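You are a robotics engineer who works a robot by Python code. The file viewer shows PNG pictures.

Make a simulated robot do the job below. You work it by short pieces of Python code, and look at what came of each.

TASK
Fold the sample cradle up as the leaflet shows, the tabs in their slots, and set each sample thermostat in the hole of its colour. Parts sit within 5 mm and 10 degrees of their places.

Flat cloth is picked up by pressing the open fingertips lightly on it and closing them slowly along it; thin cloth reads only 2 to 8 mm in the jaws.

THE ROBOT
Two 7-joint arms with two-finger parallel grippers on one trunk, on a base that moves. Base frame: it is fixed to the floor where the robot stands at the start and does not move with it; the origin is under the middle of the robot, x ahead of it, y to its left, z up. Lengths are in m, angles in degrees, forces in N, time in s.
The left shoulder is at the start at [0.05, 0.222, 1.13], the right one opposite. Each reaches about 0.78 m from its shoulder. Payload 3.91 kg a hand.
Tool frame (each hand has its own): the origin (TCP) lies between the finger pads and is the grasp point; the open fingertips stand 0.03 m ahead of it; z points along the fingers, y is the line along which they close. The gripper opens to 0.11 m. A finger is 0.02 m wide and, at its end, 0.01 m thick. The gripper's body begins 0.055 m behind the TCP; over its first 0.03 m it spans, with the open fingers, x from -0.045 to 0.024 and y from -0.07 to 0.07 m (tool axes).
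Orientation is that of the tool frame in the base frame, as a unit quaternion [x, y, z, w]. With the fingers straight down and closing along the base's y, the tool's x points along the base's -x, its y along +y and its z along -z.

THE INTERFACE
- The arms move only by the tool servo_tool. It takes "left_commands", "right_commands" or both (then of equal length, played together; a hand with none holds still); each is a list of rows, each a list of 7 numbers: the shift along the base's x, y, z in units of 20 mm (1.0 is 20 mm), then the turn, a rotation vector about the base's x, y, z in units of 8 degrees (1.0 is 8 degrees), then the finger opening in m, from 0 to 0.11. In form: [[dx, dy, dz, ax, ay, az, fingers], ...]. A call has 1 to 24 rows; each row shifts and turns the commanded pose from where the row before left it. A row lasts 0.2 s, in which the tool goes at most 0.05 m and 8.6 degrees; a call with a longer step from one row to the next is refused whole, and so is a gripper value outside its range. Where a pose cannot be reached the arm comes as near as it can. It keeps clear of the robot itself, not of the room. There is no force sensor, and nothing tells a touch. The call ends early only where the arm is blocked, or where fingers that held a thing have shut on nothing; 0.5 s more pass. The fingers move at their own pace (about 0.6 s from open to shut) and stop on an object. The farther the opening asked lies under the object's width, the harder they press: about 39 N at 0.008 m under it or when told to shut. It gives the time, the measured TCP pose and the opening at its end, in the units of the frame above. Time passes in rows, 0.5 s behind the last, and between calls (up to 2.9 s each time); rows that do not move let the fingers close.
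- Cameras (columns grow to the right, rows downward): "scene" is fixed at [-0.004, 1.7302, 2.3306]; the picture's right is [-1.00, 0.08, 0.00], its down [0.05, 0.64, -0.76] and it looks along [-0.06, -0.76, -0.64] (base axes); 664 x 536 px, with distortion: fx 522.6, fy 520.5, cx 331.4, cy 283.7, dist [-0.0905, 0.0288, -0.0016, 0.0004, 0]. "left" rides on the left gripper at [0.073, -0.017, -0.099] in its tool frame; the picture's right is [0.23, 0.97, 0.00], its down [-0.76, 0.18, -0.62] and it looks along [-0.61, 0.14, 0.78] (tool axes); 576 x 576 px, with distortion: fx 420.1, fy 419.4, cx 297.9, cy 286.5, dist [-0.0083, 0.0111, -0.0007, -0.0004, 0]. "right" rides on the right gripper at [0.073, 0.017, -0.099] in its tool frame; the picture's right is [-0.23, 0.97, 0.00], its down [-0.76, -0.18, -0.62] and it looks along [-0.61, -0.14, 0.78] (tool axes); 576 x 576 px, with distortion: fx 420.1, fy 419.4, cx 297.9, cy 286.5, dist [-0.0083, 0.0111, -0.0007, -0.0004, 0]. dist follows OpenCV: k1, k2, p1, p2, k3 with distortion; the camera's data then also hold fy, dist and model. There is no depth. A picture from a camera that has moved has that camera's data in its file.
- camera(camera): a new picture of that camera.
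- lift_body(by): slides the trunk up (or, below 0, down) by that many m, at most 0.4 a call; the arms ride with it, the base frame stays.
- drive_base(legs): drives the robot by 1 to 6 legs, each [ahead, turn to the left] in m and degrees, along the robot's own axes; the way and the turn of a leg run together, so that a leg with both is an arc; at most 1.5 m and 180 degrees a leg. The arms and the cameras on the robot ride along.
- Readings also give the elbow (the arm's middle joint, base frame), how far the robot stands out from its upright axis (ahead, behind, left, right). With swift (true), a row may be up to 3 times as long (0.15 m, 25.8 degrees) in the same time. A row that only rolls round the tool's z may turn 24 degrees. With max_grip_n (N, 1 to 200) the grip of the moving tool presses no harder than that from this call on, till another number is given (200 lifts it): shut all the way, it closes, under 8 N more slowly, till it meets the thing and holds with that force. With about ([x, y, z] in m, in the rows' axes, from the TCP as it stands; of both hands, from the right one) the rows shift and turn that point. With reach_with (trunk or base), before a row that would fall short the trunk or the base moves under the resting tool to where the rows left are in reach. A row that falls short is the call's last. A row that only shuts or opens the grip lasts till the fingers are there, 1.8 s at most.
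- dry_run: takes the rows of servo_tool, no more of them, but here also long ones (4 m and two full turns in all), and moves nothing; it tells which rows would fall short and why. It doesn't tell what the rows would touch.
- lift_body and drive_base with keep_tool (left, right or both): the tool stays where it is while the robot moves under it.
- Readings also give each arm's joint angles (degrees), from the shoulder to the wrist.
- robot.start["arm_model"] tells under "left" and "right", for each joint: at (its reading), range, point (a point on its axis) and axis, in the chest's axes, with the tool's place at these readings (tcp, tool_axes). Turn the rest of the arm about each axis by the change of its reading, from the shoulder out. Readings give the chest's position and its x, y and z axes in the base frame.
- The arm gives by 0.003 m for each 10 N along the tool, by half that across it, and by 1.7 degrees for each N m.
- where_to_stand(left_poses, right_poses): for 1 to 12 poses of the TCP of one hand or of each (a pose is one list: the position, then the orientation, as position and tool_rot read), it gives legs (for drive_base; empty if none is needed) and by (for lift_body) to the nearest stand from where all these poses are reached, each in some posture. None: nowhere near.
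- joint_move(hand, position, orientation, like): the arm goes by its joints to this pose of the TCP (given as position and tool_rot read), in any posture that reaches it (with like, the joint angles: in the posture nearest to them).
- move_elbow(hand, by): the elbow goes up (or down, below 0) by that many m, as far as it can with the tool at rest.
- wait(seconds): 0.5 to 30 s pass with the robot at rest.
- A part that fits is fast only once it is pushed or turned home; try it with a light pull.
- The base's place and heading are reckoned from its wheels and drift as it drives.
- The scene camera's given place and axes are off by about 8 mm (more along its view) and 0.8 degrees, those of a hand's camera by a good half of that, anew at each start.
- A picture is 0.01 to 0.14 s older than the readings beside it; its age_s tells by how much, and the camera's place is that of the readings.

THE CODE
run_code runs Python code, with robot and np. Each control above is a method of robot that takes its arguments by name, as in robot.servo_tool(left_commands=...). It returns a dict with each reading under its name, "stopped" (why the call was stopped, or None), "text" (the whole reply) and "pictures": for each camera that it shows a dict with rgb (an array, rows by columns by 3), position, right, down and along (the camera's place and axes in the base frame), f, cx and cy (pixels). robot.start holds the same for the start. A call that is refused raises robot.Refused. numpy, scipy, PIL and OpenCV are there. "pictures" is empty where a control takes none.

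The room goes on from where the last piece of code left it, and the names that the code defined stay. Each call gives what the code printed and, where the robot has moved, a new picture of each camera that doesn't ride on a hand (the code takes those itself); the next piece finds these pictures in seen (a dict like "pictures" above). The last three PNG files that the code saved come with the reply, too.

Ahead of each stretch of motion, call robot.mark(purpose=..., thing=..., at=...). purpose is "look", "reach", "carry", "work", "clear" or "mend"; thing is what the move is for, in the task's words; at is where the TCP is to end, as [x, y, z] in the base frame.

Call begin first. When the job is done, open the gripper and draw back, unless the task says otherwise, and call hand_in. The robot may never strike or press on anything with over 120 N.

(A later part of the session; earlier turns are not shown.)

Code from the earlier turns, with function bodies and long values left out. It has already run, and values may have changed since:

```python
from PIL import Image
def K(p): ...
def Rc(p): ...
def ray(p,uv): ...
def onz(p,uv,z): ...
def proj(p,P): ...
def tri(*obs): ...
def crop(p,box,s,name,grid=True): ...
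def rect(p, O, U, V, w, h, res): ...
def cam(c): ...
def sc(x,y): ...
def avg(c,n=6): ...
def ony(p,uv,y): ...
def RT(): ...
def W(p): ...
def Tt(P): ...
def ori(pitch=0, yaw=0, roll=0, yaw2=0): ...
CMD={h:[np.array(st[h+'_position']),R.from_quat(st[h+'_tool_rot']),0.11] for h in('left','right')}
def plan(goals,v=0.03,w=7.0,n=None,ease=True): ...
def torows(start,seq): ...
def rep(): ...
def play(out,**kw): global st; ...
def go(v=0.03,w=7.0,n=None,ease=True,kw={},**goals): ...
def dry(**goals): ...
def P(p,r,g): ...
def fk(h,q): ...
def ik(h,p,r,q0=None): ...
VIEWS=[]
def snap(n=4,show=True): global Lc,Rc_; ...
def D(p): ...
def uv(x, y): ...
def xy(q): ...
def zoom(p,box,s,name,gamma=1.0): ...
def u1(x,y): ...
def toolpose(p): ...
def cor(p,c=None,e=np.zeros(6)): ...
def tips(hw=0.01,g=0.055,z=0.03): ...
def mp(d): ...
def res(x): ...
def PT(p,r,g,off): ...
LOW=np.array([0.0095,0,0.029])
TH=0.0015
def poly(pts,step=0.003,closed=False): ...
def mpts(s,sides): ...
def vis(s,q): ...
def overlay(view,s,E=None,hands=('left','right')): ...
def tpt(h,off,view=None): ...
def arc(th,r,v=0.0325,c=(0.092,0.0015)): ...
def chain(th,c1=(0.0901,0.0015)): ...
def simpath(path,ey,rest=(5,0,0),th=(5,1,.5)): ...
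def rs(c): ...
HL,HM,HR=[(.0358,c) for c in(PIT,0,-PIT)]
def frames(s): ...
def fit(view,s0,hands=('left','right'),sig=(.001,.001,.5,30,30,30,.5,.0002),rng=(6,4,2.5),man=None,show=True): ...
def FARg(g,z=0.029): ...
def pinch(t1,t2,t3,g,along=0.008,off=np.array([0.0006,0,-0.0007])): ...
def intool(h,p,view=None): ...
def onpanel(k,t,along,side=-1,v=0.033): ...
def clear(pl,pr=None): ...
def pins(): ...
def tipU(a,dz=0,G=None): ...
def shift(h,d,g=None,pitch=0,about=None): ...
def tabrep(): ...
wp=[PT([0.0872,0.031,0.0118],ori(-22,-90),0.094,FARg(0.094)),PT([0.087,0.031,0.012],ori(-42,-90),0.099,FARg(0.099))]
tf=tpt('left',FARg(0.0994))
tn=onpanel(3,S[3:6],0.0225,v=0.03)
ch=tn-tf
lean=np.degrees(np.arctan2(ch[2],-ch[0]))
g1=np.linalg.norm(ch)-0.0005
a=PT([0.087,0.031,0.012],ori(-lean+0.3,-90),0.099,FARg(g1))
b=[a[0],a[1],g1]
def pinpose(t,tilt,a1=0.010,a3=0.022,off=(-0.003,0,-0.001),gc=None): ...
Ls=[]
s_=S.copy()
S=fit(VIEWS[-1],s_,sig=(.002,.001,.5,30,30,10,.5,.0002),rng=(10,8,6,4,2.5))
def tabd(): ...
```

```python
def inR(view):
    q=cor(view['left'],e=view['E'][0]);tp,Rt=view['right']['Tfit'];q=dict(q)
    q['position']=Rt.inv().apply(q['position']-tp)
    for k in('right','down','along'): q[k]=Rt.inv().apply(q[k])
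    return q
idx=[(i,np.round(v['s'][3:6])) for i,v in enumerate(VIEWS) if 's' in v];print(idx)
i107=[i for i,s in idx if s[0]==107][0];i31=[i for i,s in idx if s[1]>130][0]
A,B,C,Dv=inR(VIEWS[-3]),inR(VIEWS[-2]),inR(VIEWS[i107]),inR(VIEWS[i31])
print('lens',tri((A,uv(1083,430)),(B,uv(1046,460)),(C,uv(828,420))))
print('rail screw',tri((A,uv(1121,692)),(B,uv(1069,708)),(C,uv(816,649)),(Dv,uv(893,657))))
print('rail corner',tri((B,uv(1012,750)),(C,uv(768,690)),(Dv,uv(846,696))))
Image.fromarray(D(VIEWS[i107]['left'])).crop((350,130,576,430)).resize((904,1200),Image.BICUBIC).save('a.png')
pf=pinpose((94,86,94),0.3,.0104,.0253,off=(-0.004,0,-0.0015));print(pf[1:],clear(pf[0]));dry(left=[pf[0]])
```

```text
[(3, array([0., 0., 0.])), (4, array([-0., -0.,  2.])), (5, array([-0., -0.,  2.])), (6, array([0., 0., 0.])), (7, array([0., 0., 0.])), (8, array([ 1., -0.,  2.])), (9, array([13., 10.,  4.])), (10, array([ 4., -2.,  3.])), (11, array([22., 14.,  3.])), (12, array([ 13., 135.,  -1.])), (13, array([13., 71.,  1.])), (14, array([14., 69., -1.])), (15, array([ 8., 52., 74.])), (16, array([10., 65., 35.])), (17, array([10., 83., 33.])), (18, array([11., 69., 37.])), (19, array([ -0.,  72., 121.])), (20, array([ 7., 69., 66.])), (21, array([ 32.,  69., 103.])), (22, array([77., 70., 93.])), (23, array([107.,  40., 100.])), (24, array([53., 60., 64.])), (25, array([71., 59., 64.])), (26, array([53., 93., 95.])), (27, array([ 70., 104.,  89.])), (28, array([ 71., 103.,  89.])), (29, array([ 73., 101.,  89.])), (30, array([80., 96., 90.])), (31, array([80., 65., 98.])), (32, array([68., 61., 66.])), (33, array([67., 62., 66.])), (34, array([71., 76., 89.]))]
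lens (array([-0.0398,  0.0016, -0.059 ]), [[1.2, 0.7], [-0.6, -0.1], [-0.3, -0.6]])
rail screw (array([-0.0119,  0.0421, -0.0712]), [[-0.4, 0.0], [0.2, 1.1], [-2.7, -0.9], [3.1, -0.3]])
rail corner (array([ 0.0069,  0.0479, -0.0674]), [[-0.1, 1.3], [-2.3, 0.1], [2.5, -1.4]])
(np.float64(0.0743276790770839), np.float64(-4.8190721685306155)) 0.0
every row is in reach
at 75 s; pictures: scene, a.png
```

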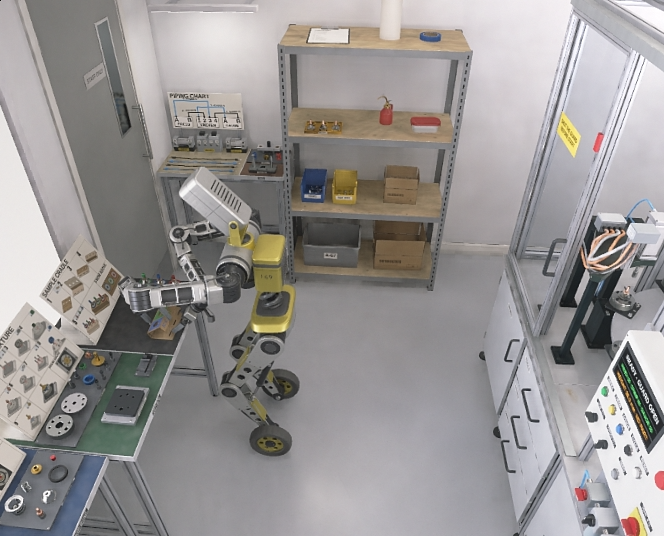

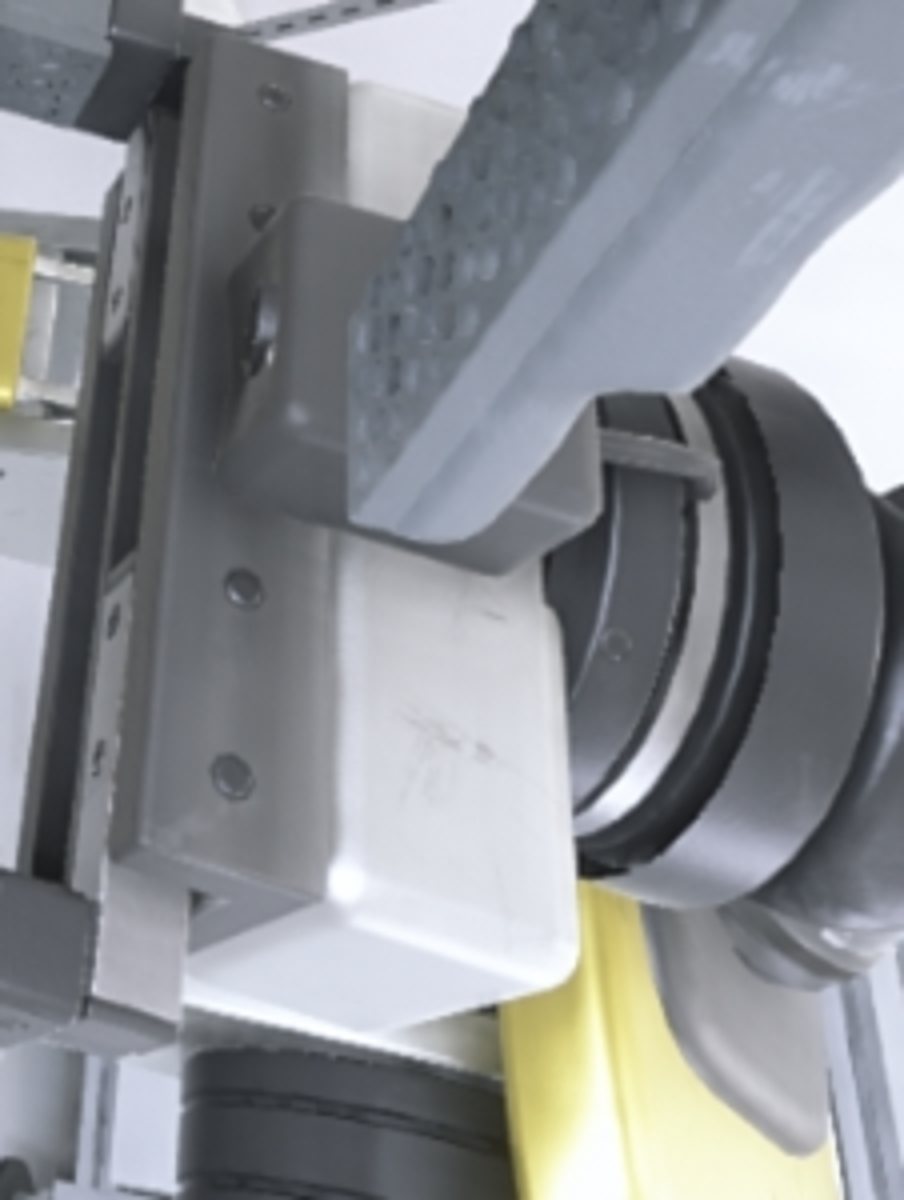

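```python
Ls=[]
for t,tl,of,gc in[((71.5,80,91),0.7,-.0028,.080),((72,85,93.5),0.6,-.0028,.0745),((75,85,94),0.5,-.003,.0745),((79,85.5,94),0.4,-.0035,.0745),((83,85.5,94),0.3,-.004,.0745),((87,85.5,94),0.3,-.0045,.0745),((89.5,85.5,94),0.3,-.0047,.0745)]:
    p,g,l=pinpose(t,tl,.0104,.0253,off=(of,0,-0.0012),gc=gc);Ls.append(p)
robot.mark(purpose='work',thing='sample cradle, tabs into slots',at=Ls[-1][0].tolist())
play(dict(left=Ls));snap()
s_=S.copy();s_[3:7]=88,87,93,0.6;S=fit(VIEWS[-1],s_,sig=(.002,.001,.5,10,10,10,.5,.0002),rng=(10,8,6,4,2.5));pins();tabrep();tabd()
```

```text
left T [0.0477 0.0304 0.0419] err mm [ 4.7 -1.6  1.8] rot [-0.01 -0.67  0.3 ] grip 0.0747 [103.4, 29.0, -125.7, 111.8, 89.8, -58.7, -10.9]
right T [-0.0213  0.0013  0.0307] err mm [-2.3  1.3  2.6] rot [0.06 0.21 0.57] grip 0.1099 [86.2, -16.5, -121.4, 109.0, -137.1, 94.6, -43.0]
t 76.7 stopped None chest [0.164, 0.0672, 1.1301]
base du,dv mm [-8.2  0.7] yaw 0.71 creases [89.9 86.  96.6] tilt 1.34 dz -0.1 n [[22, 10, 75, 0], [111, 0, 9, 30]] rms 0.37
c2 [0.0832 0.0018 0.0336] c3 [0.0113 0.0009 0.0372] edge [0.0131 0.001  0.0092] tab [0.0133 0.001  0.0062]
left TCP [0.0467 0.0306 0.0419] -cmd mm [ 3.7 -1.4  1.8] rot [ 0.   -0.6   0.25]
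right TCP [-0.0214  0.0002  0.0301] -cmd mm [-2.4  0.2  2. ] rot [0.14 0.39 0.55]
panel 1 tip [0.085  0.0309 0.0134] along 0.0098 gap 0.0003
panel 3 tip [0.0093 0.0303 0.0123] along 0.0247 gap 0.0017
tab in base frame u 0.0216 (slot .0203)  above base top 0.0028
tab distance from crease 1: 0.0706 (want .0717)
at 77 s; pictures: scene, l.png, r.png
```

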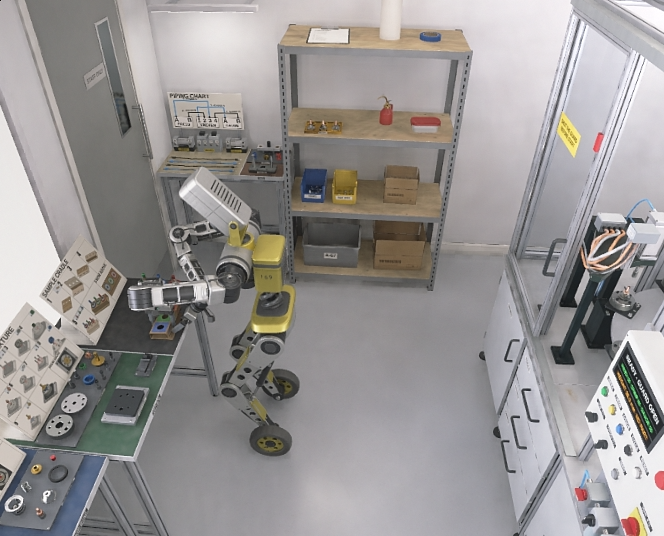

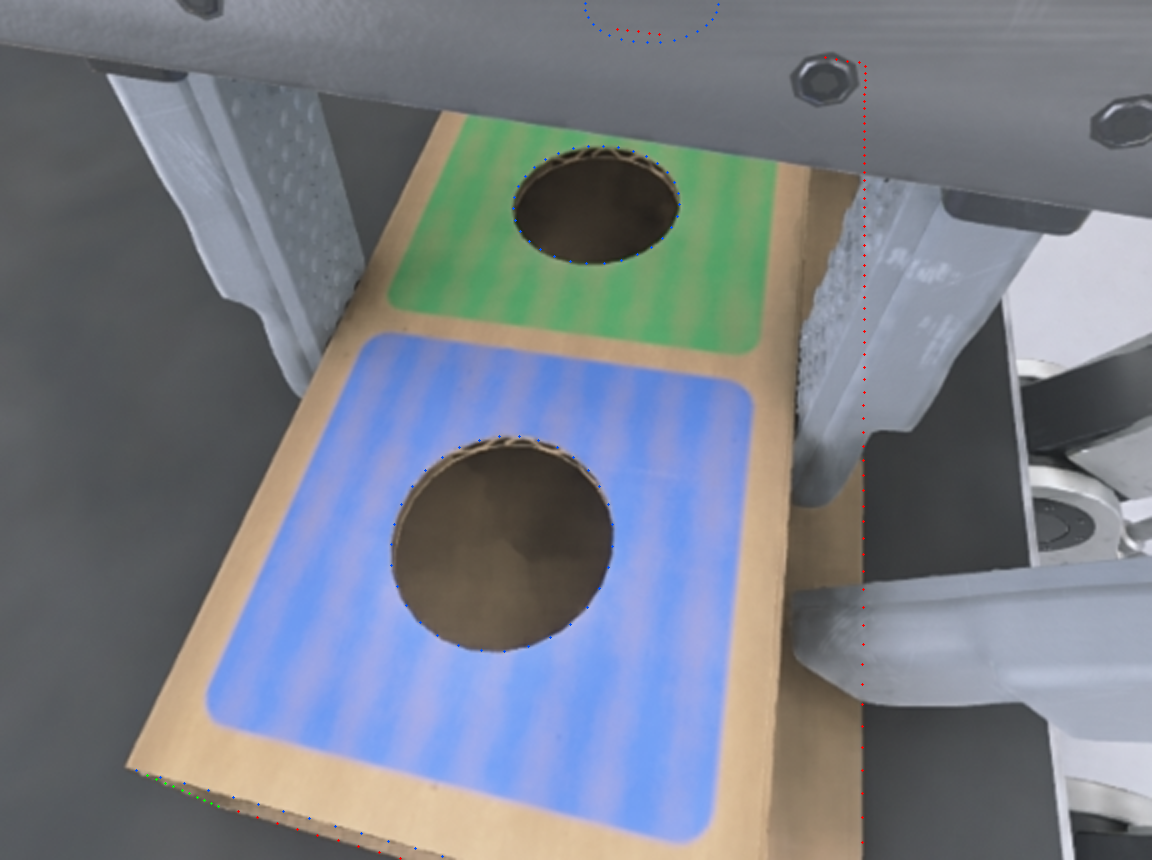

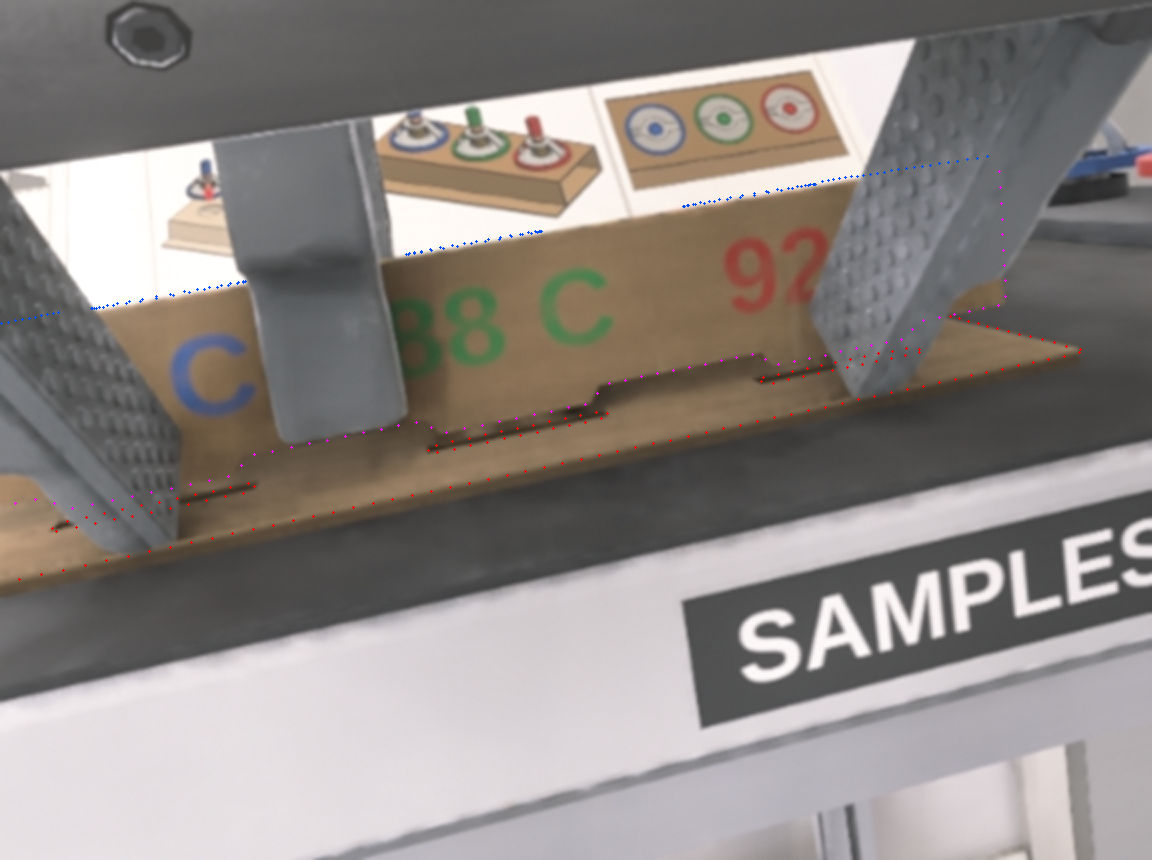

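```python
a=shift('left',[0,0,-0.0013],pitch=2.5,about=[0.0838,0.03,0.002])
robot.mark(purpose='work',thing='sample cradle, tabs into slots',at=a[0].tolist())
go(left=[a],n=3,ease=False);snap()
s_=S.copy();s_[3:7]=93,86,95.5,0.6;S=fit(VIEWS[-1],s_,sig=(.002,.001,.5,10,10,10,.5,.0002),rng=(6,4,2.5),show=False);pins();tabrep();tabd()
zoom(VIEWS[-1]['right'],(160,300,860,540),2,'a.png',0.7)
```

```text
left T [0.0459 0.0306 0.038 ] err mm [ 4.5 -1.4  1. ] rot [ 0.25 -0.5   0.22] grip 0.0747 [103.6, 29.0, -126.5, 113.7, 85.8, -57.8, -7.4]
right T [-0.0213  0.0013  0.0308] err mm [-2.3  1.3  2.7] rot [0.06 0.21 0.57] grip 0.1099 [86.2, -16.5, -121.4, 109.0, -137.2, 94.6, -43.0]
t 77.5 stopped None chest [0.1638, 0.0671, 1.1302]
base du,dv mm [-7.8  0.7] yaw 0.69 creases [93.  85.2 96.8] tilt 0.92 dz -0.1 n [[23, 10, 75, 0], [80, 0, 26, 21]] rms 0.41
c2 [0.0822 0.0018 0.0328] c3 [0.0102 0.001  0.0339] edge [0.0131 0.001  0.006 ] tab [0.0134 0.001  0.003 ]
left TCP [0.0454 0.0307 0.0398] -cmd mm [ 4.  -1.4  2.9] rot [ 0.04 -0.53  0.24]
right TCP [-0.0211  0.0002  0.0301] -cmd mm [-2.1  0.2  2. ] rot [0.18 0.33 0.55]
panel 1 tip [0.0849 0.031  0.013 ] along 0.0101 gap 0.0002
panel 3 tip [0.0093 0.0304 0.0087] along 0.0250 gap 0.0016
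tab in base frame u 0.0212 (slot .0203)  above base top -0.0002
tab distance from crease 1: 0.0709 (want .0717)
at 77 s; pictures: scene, l.png, r.png, a.png
```

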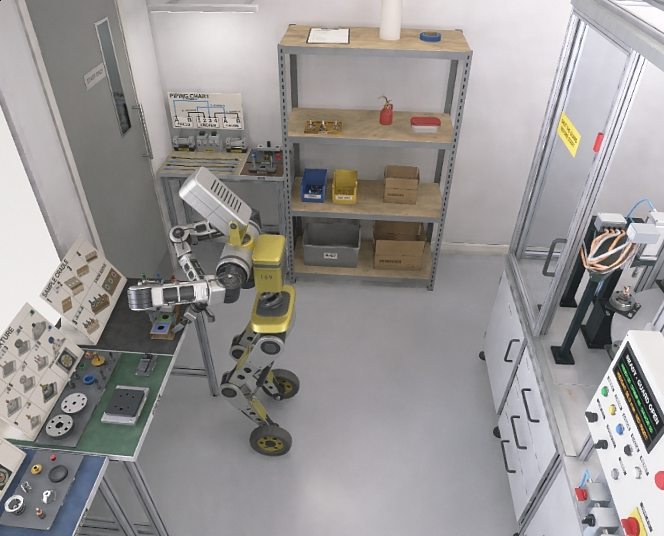

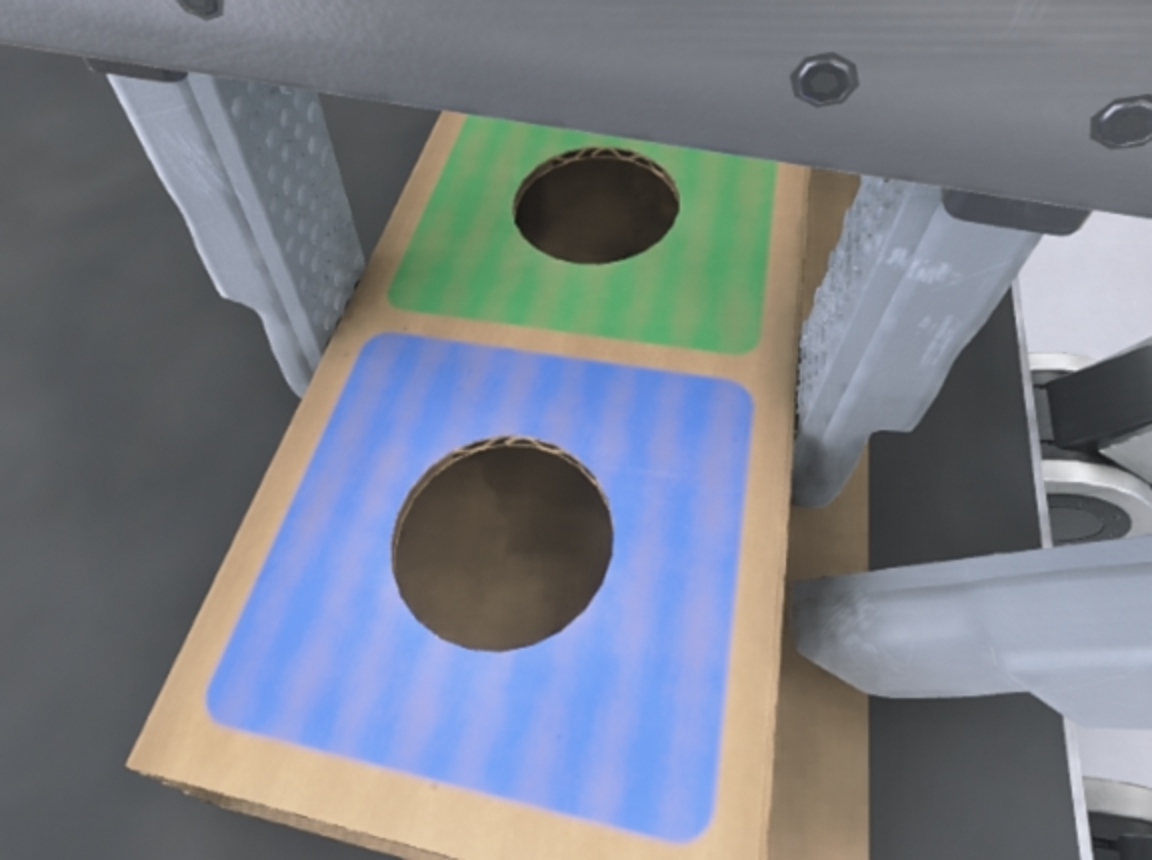

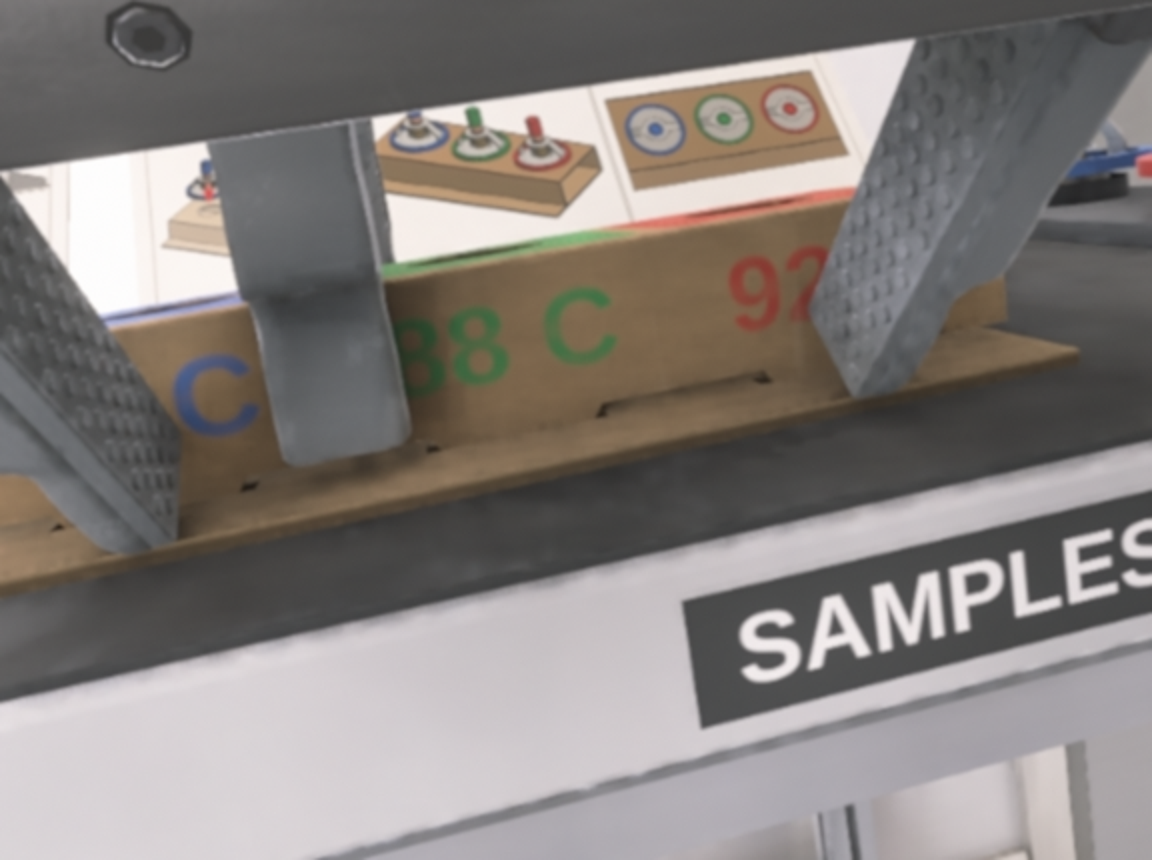

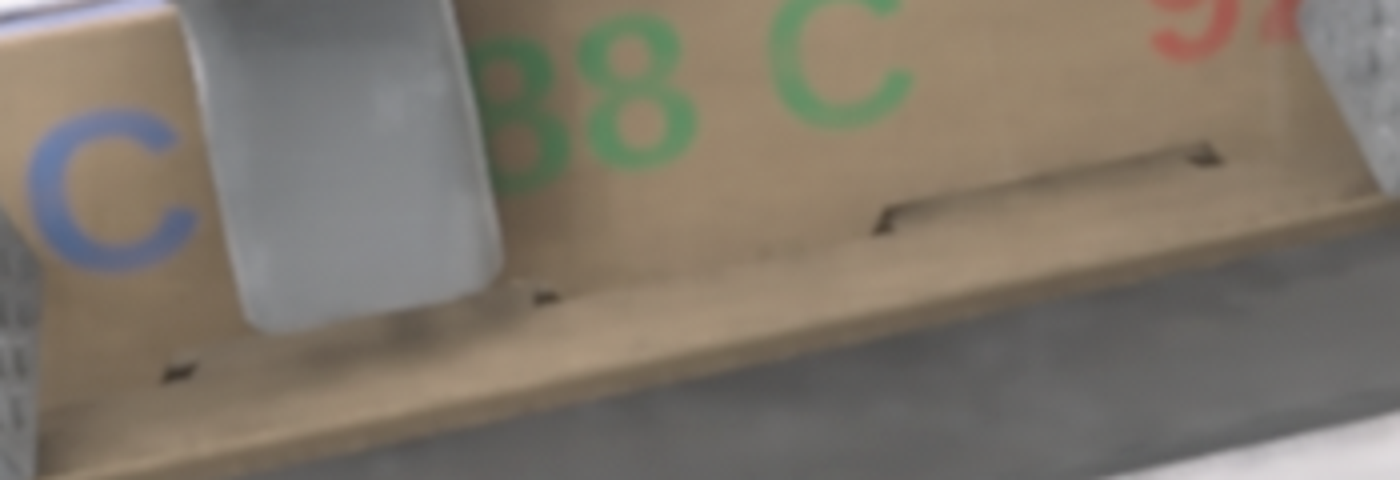

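```python
a=shift('left',[0.0003,0,-0.001],pitch=2.2,about=[0.0838,0.03,0.002])
robot.mark(purpose='work',thing='sample cradle, tabs into slots',at=a[0].tolist())
go(left=[a],n=3,ease=False);snap()
s_=S.copy();s_[3:7]=95,85.2,96,0.6;S=fit(VIEWS[-1],s_,sig=(.002,.001,.5,10,10,10,.5,.0002),rng=(6,4,2.5),show=False);pins();tabrep();tabd()
zoom(VIEWS[-1]['right'],(160,300,860,540),2,'a.png',0.7)
```

```text
left T [0.0456 0.03   0.0379] err mm [ 5.2 -2.1  3.6] rot [-0.   -0.36  0.29] grip 0.0747 [103.8, 29.2, -127.1, 115.5, 82.1, -57.1, -4.2]
right T [-0.0213  0.0013  0.0308] err mm [-2.3  1.3  2.7] rot [0.06 0.21 0.57] grip 0.1099 [86.2, -16.5, -121.4, 109.0, -137.2, 94.6, -43.0]
t 78.4 stopped None chest [0.1637, 0.0671, 1.1301]
base du,dv mm [-8.2  1.4] yaw 0.76 creases [95.6 84.2 97.6] tilt 0.25 dz -0.2 n [[22, 9, 76, 0], [66, 0, 81, 4]] rms 0.37
c2 [0.0808 0.0026 0.0316] c3 [0.0088 0.0016 0.0316] edge [0.0125 0.0016 0.0038] tab [0.0129 0.0017 0.0009]
left TCP [0.0437 0.0314 0.038 ] -cmd mm [ 3.3 -0.6  3.7] rot [ 0.02 -0.36  0.23]
right TCP [-0.0216  0.0008  0.0302] -cmd mm [-2.6  0.8  2. ] rot [0.16 0.26 0.56]
panel 1 tip [0.084  0.0317 0.0126] along 0.0107 gap 0.0002
panel 3 tip [0.0087 0.0312 0.0056] along 0.0258 gap 0.0017
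tab in base frame u 0.0210 (slot .0203)  above base top -0.0021
tab distance from crease 1: 0.0710 (want .0717)
at 78 s; pictures: scene, l.png, r.png, a.png
```

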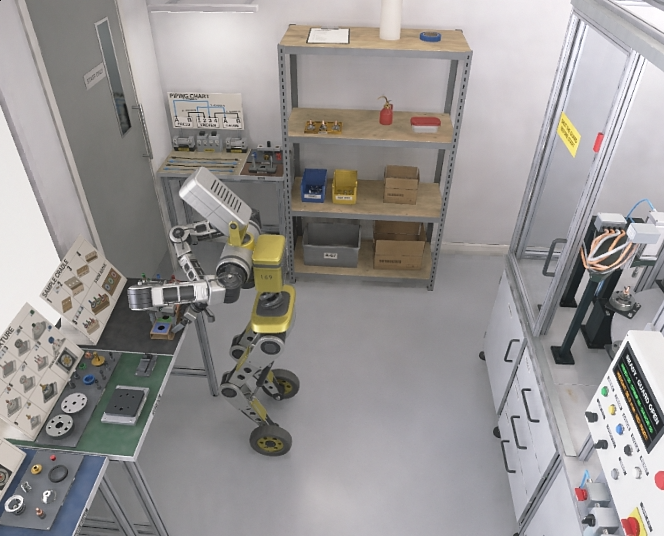

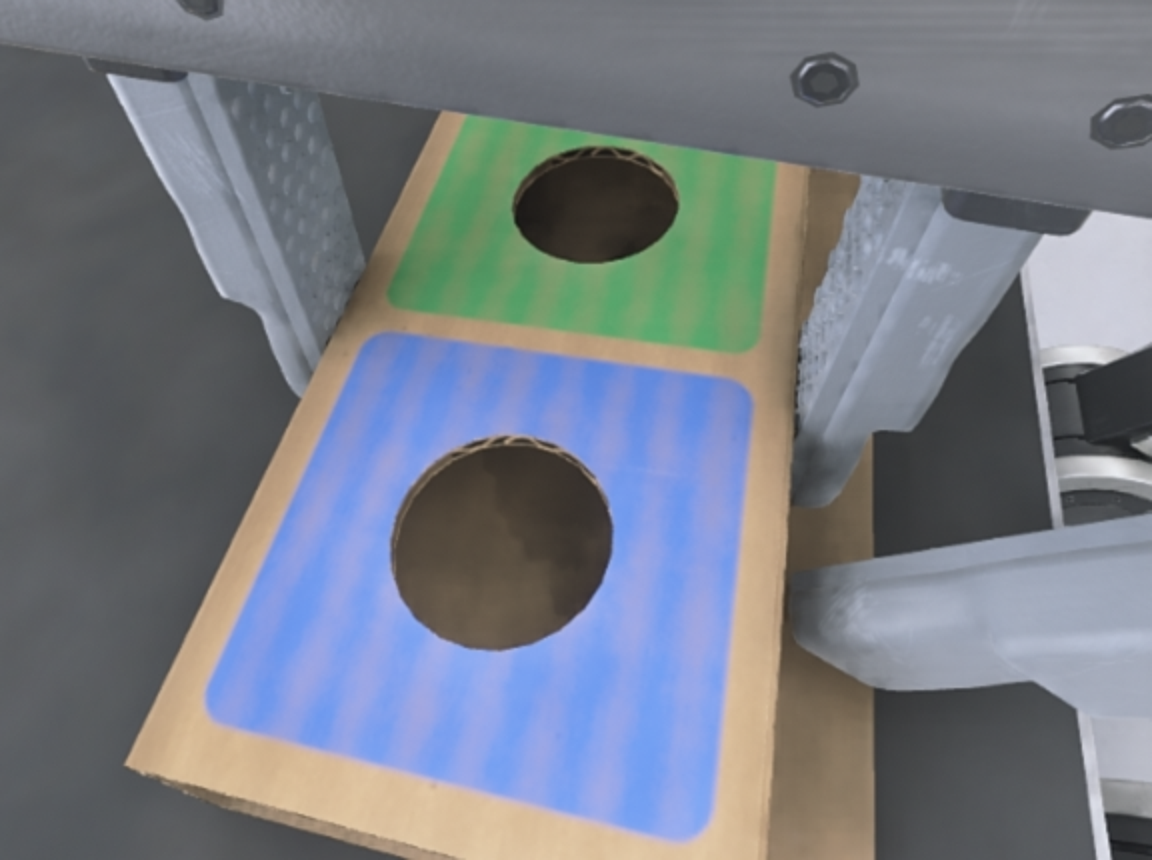

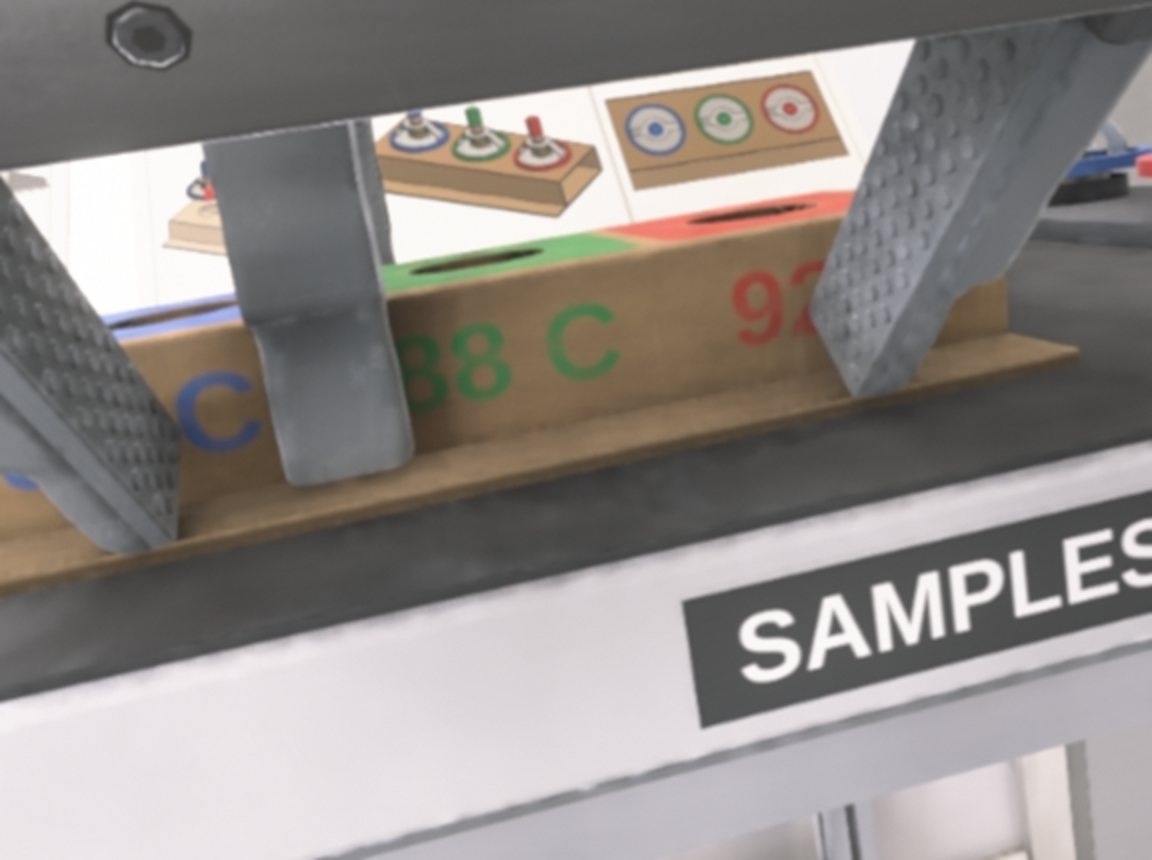

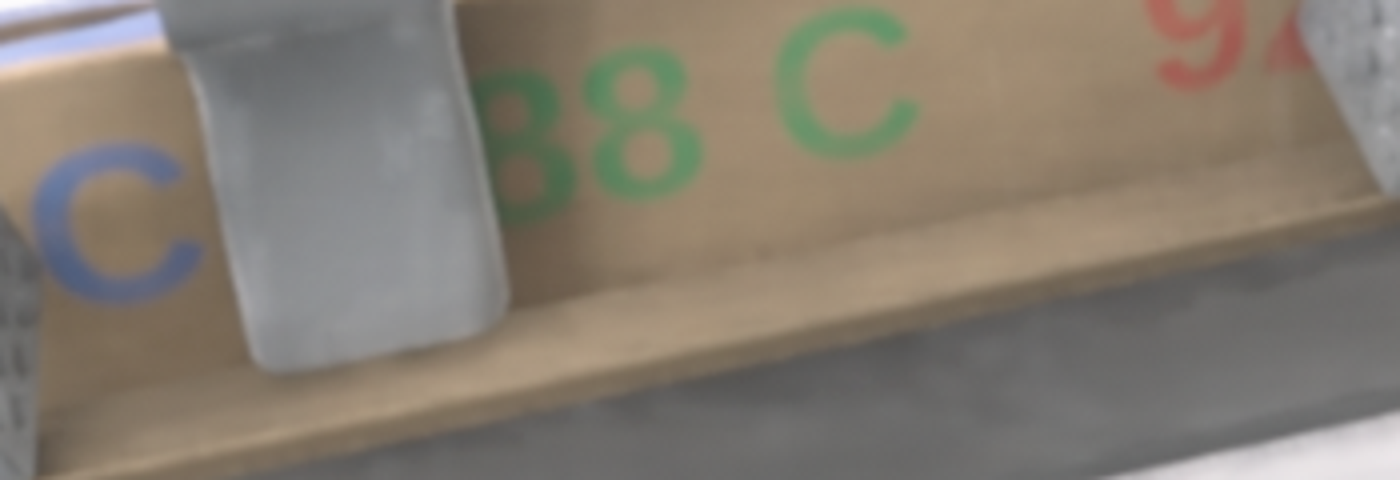

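```python
a=shift('left',[0.0025,0,0.0])
wp=[PT(p,ori(45),0.11,LOW) for p in([-.016,0,.010],[-.034,-.02,.022],[-.034,-.075,.038],[-.012,-.108,.043],[.018,-.11,.040],[.019,-.11,.035])]
o=plan(dict(right=wp),v=0.018);o['right']+=[PT([.019,-.11,h],ori(45),0.11,LOW) for h in(.032,.0295)]
o['left']=[a]*len(o['right'])
print([float(clear(a,b)) for b in o['right']]);dry(**o)
robot.mark(purpose='work',thing='sample cradle, press tabs home',at=o['right'][-1][0].tolist())
play(o);snap()
S=fit(VIEWS[-1],S,sig=(.002,.002,1,10,10,10,.5,.0002),rng=(6,4,2.5));pins();tabrep();print(tpt('right',LOW+[0,.06,0]))
```

```text
[0.001, 0.004, 0.01, 0.009, 0.013, 0.014, 0.007, 0.017, 0.024, 0.025, 0.025, 0.025, 0.025]
every row is in reach
left T [0.0446 0.0305 0.0368] err mm [ 1.7 -1.5  2.5] rot [-0.13  0.21  0.37] grip 0.0747 [103.4, 29.2, -127.1, 115.0, 82.6, -57.0, -4.8]
right T [ 0.005  -0.1132  0.0596] err mm [-0.2 -3.2  2.9] rot [ 0.25 -0.18 -0.12] grip 0.1098 [95.4, 3.5, -126.4, 129.7, -143.2, 92.2, -40.4]
t 81.3 stopped None chest [0.1645, 0.0678, 1.1313]
base du,dv mm [-8.2  1.5] yaw 0.68 creases [95.6 84.2 95.9] tilt 0.13 dz -0.2 n [[29, 9, 75, 0], [43, 10, 49, 10]] rms 0.30
c2 [0.0808 0.0025 0.0314] c3 [0.0088 0.0017 0.0315] edge [0.0116 0.0017 0.0036] tab [0.0119 0.0017 0.0006]
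left TCP [0.044  0.0315 0.0371] -cmd mm [ 1.2 -0.5  2.8] rot [-0.17  0.13  0.28]
right TCP [ 0.0053 -0.1113  0.0597] -cmd mm [ 0.1 -1.3  3. ] rot [ 0.31 -0.22 -0.03]
panel 1 tip [0.0842 0.0318 0.0114] along 0.0097 gap 0.0002
panel 3 tip [0.0088 0.0311 0.005 ] along 0.0263 gap 0.0008
tab in base frame u 0.0201 (slot .0203)  above base top -0.0023
[ 0.0192 -0.0512  0.0328]
at 81 s; pictures: scene, l.png, r.png
```

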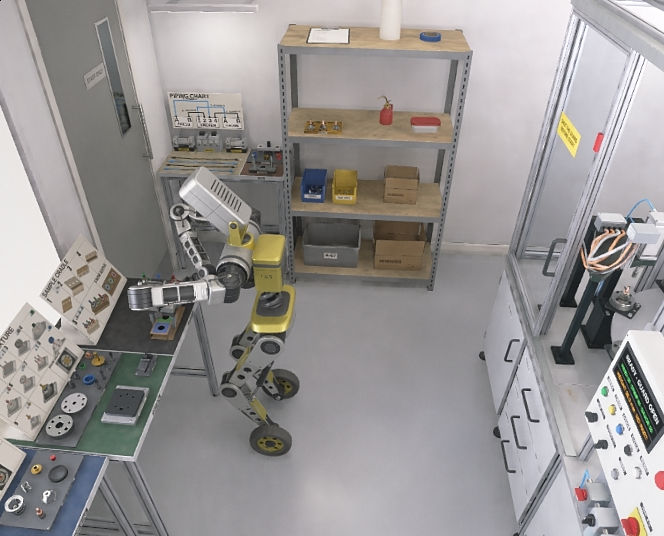

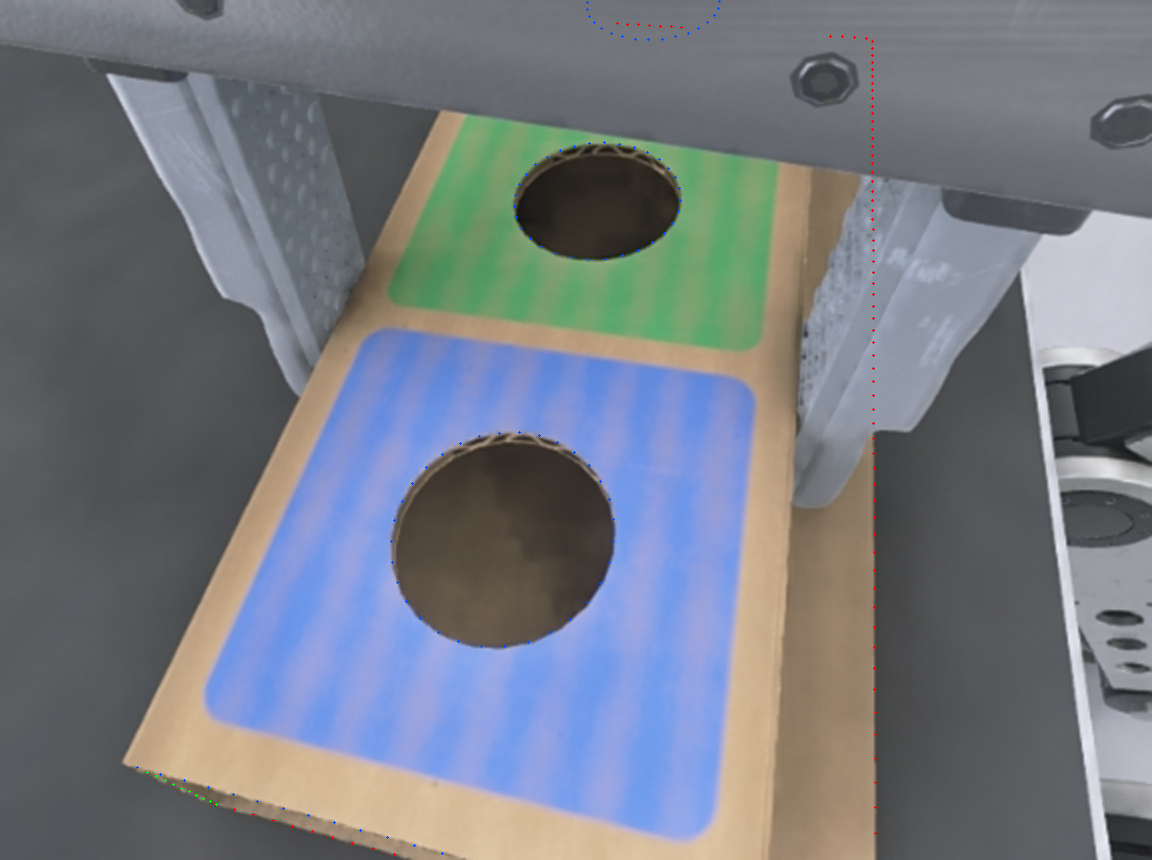

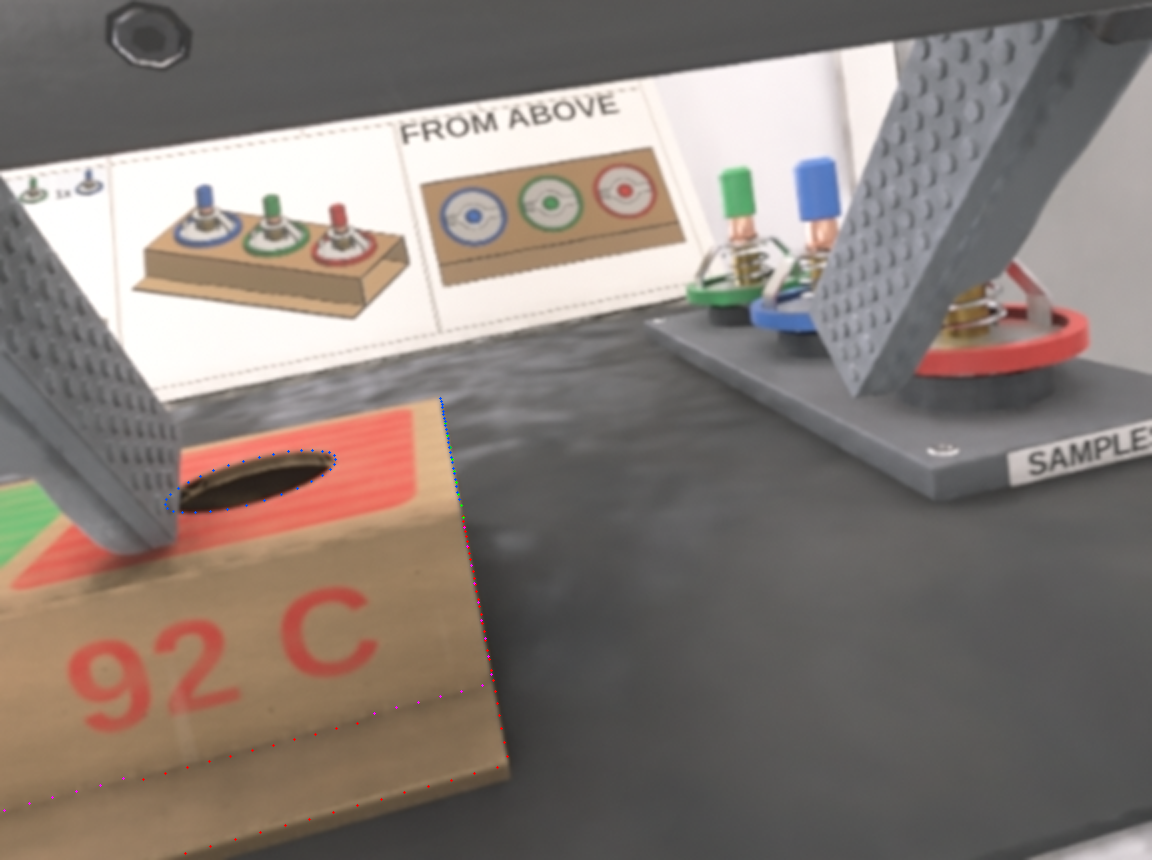

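```python
a=shift('left',[0.001,0,0.0025],g=0.092)
wp=[P([0.045,0.045,0.075],ori(2,-90),0.11),P([0.045,0.12,0.105],ori(0,-90),0.11),P([0.045,0.19,0.115],ori(0,-90,roll=-12),0.11)]
robot.mark(purpose='clear',thing='sample cradle',at=wp[-1][0].tolist())
c0=CMD['left'];CMD['left']=a;o=plan(dict(left=wp),v=0.025);CMD['left']=c0;o['left']=[a]+o['left']
play(o);snap()
S=fit(VIEWS[-1],S,sig=(.002,.002,1,10,10,10,.5,.0002),rng=(9,6,4,2.5));tabrep()
```

```text
left T [0.047  0.1902 0.1148] err mm [ 2.   0.2 -0.2] rot [ 0.13 -0.29 -0.25] grip 0.1078 [112.3, 68.7, -122.0, 115.1, 101.7, -68.6, -49.7]
right T [ 0.0049 -0.113   0.0592] err mm [-0.3 -3.   2.5] rot [ 0.58 -0.27  0.02] grip 0.1097 [95.4, 3.7, -126.4, 129.9, -143.4, 92.1, -40.2]
t 83.8 stopped None chest [0.1649, 0.0682, 1.13]
base du,dv mm [-9.1  1.4] yaw 1.08 creases [95.9 83.9 89.7] tilt -0.10 dz -0.2 n [[88, 7, 79, 12], [43, 10, 49, 9]] rms 0.37
c2 [0.0799 0.003  0.031 ] c3 [0.0079 0.0017 0.0314] edge [0.0076 0.0017 0.0034] tab [0.0076 0.0017 0.0004]
left TCP [0.0459 0.1896 0.115 ] -cmd mm [ 0.9 -0.4 -0. ] rot [ 0.21 -0.29 -0.13]
right TCP [ 0.0053 -0.1114  0.0589] -cmd mm [ 0.1 -1.4  2.1] rot [ 0.73 -0.17  0.07]
tab in base frame u 0.0167 (slot .0203)  above base top -0.0024
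at 84 s; pictures: scene, l.png, r.png
```

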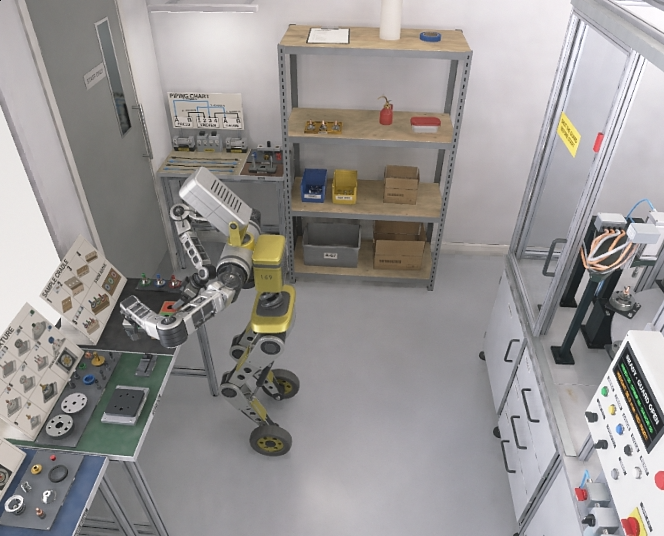

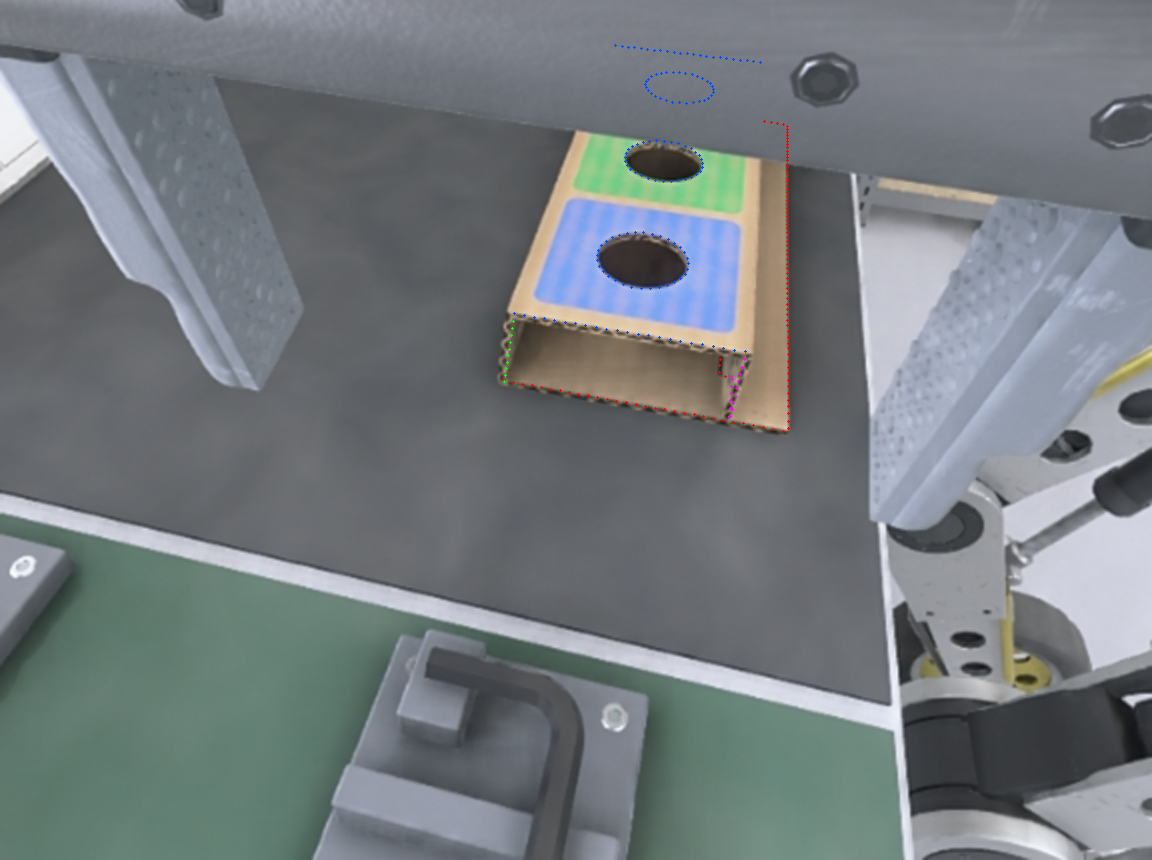

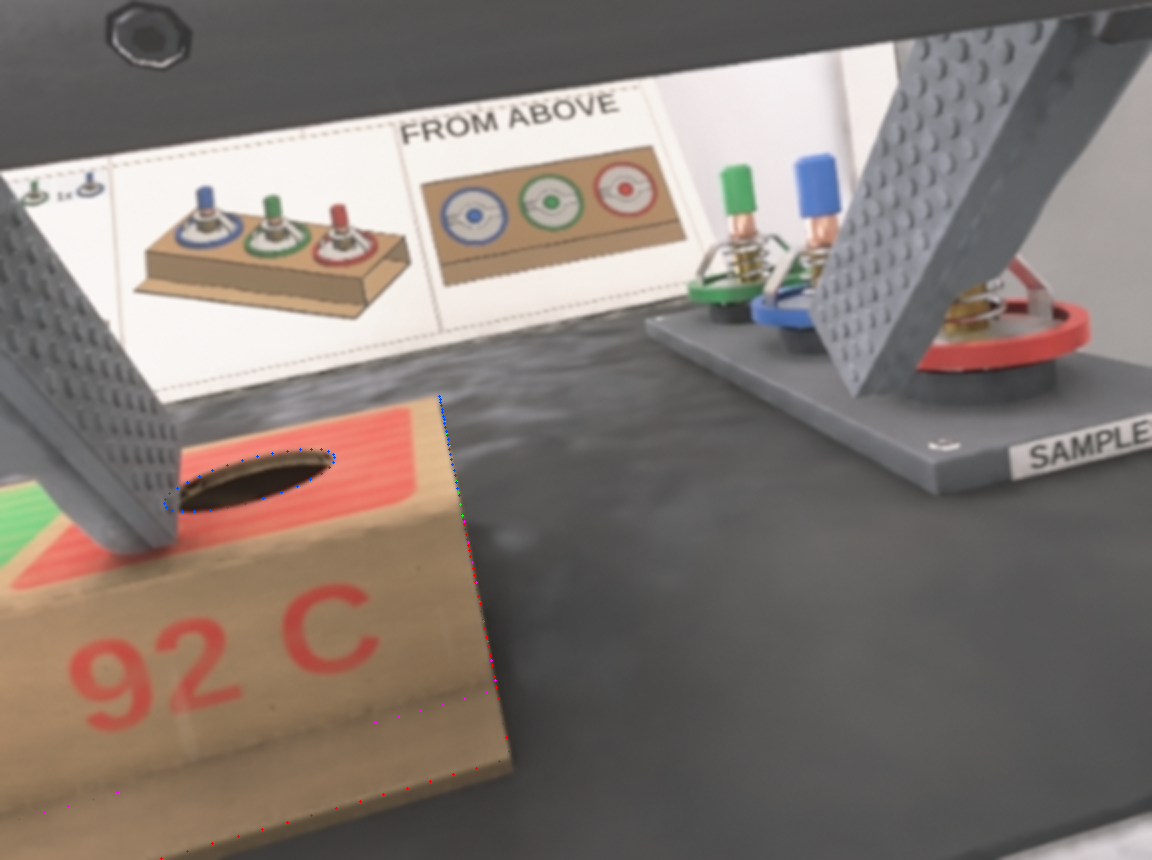

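```python
Rs=[PT([u,-.11,h],ori(45),0.11,LOW) for u,h in[(.021,.0295),(.0228,.0295),(.0235,.031),(.0245,.033),(.025,.036),(.025,.039)]]
robot.mark(purpose='work',thing='sample cradle, press tabs home',at=Rs[-1][0].tolist())
play(dict(right=Rs));snap()
zoom(VIEWS[-1]['left'],(470,220,830,460),3,'a.png',0.8)
```

```text
left T [0.0473 0.1902 0.1147] err mm [ 2.3  0.2 -0.3] rot [ 0.28 -0.12 -0.27] grip 0.1078 [112.4, 68.6, -122.0, 115.2, 101.7, -68.6, -49.6]
right T [ 0.0097 -0.109   0.0659] err mm [-1.5  1.  -0.3] rot [-0.13  0.3   0.12] grip 0.1101 [96.8, 4.2, -125.2, 129.7, -141.5, 91.2, -42.0]
t 85.4 stopped None chest [0.1653, 0.0683, 1.13]
at 85 s; pictures: scene, l.png, r.png, a.png
```

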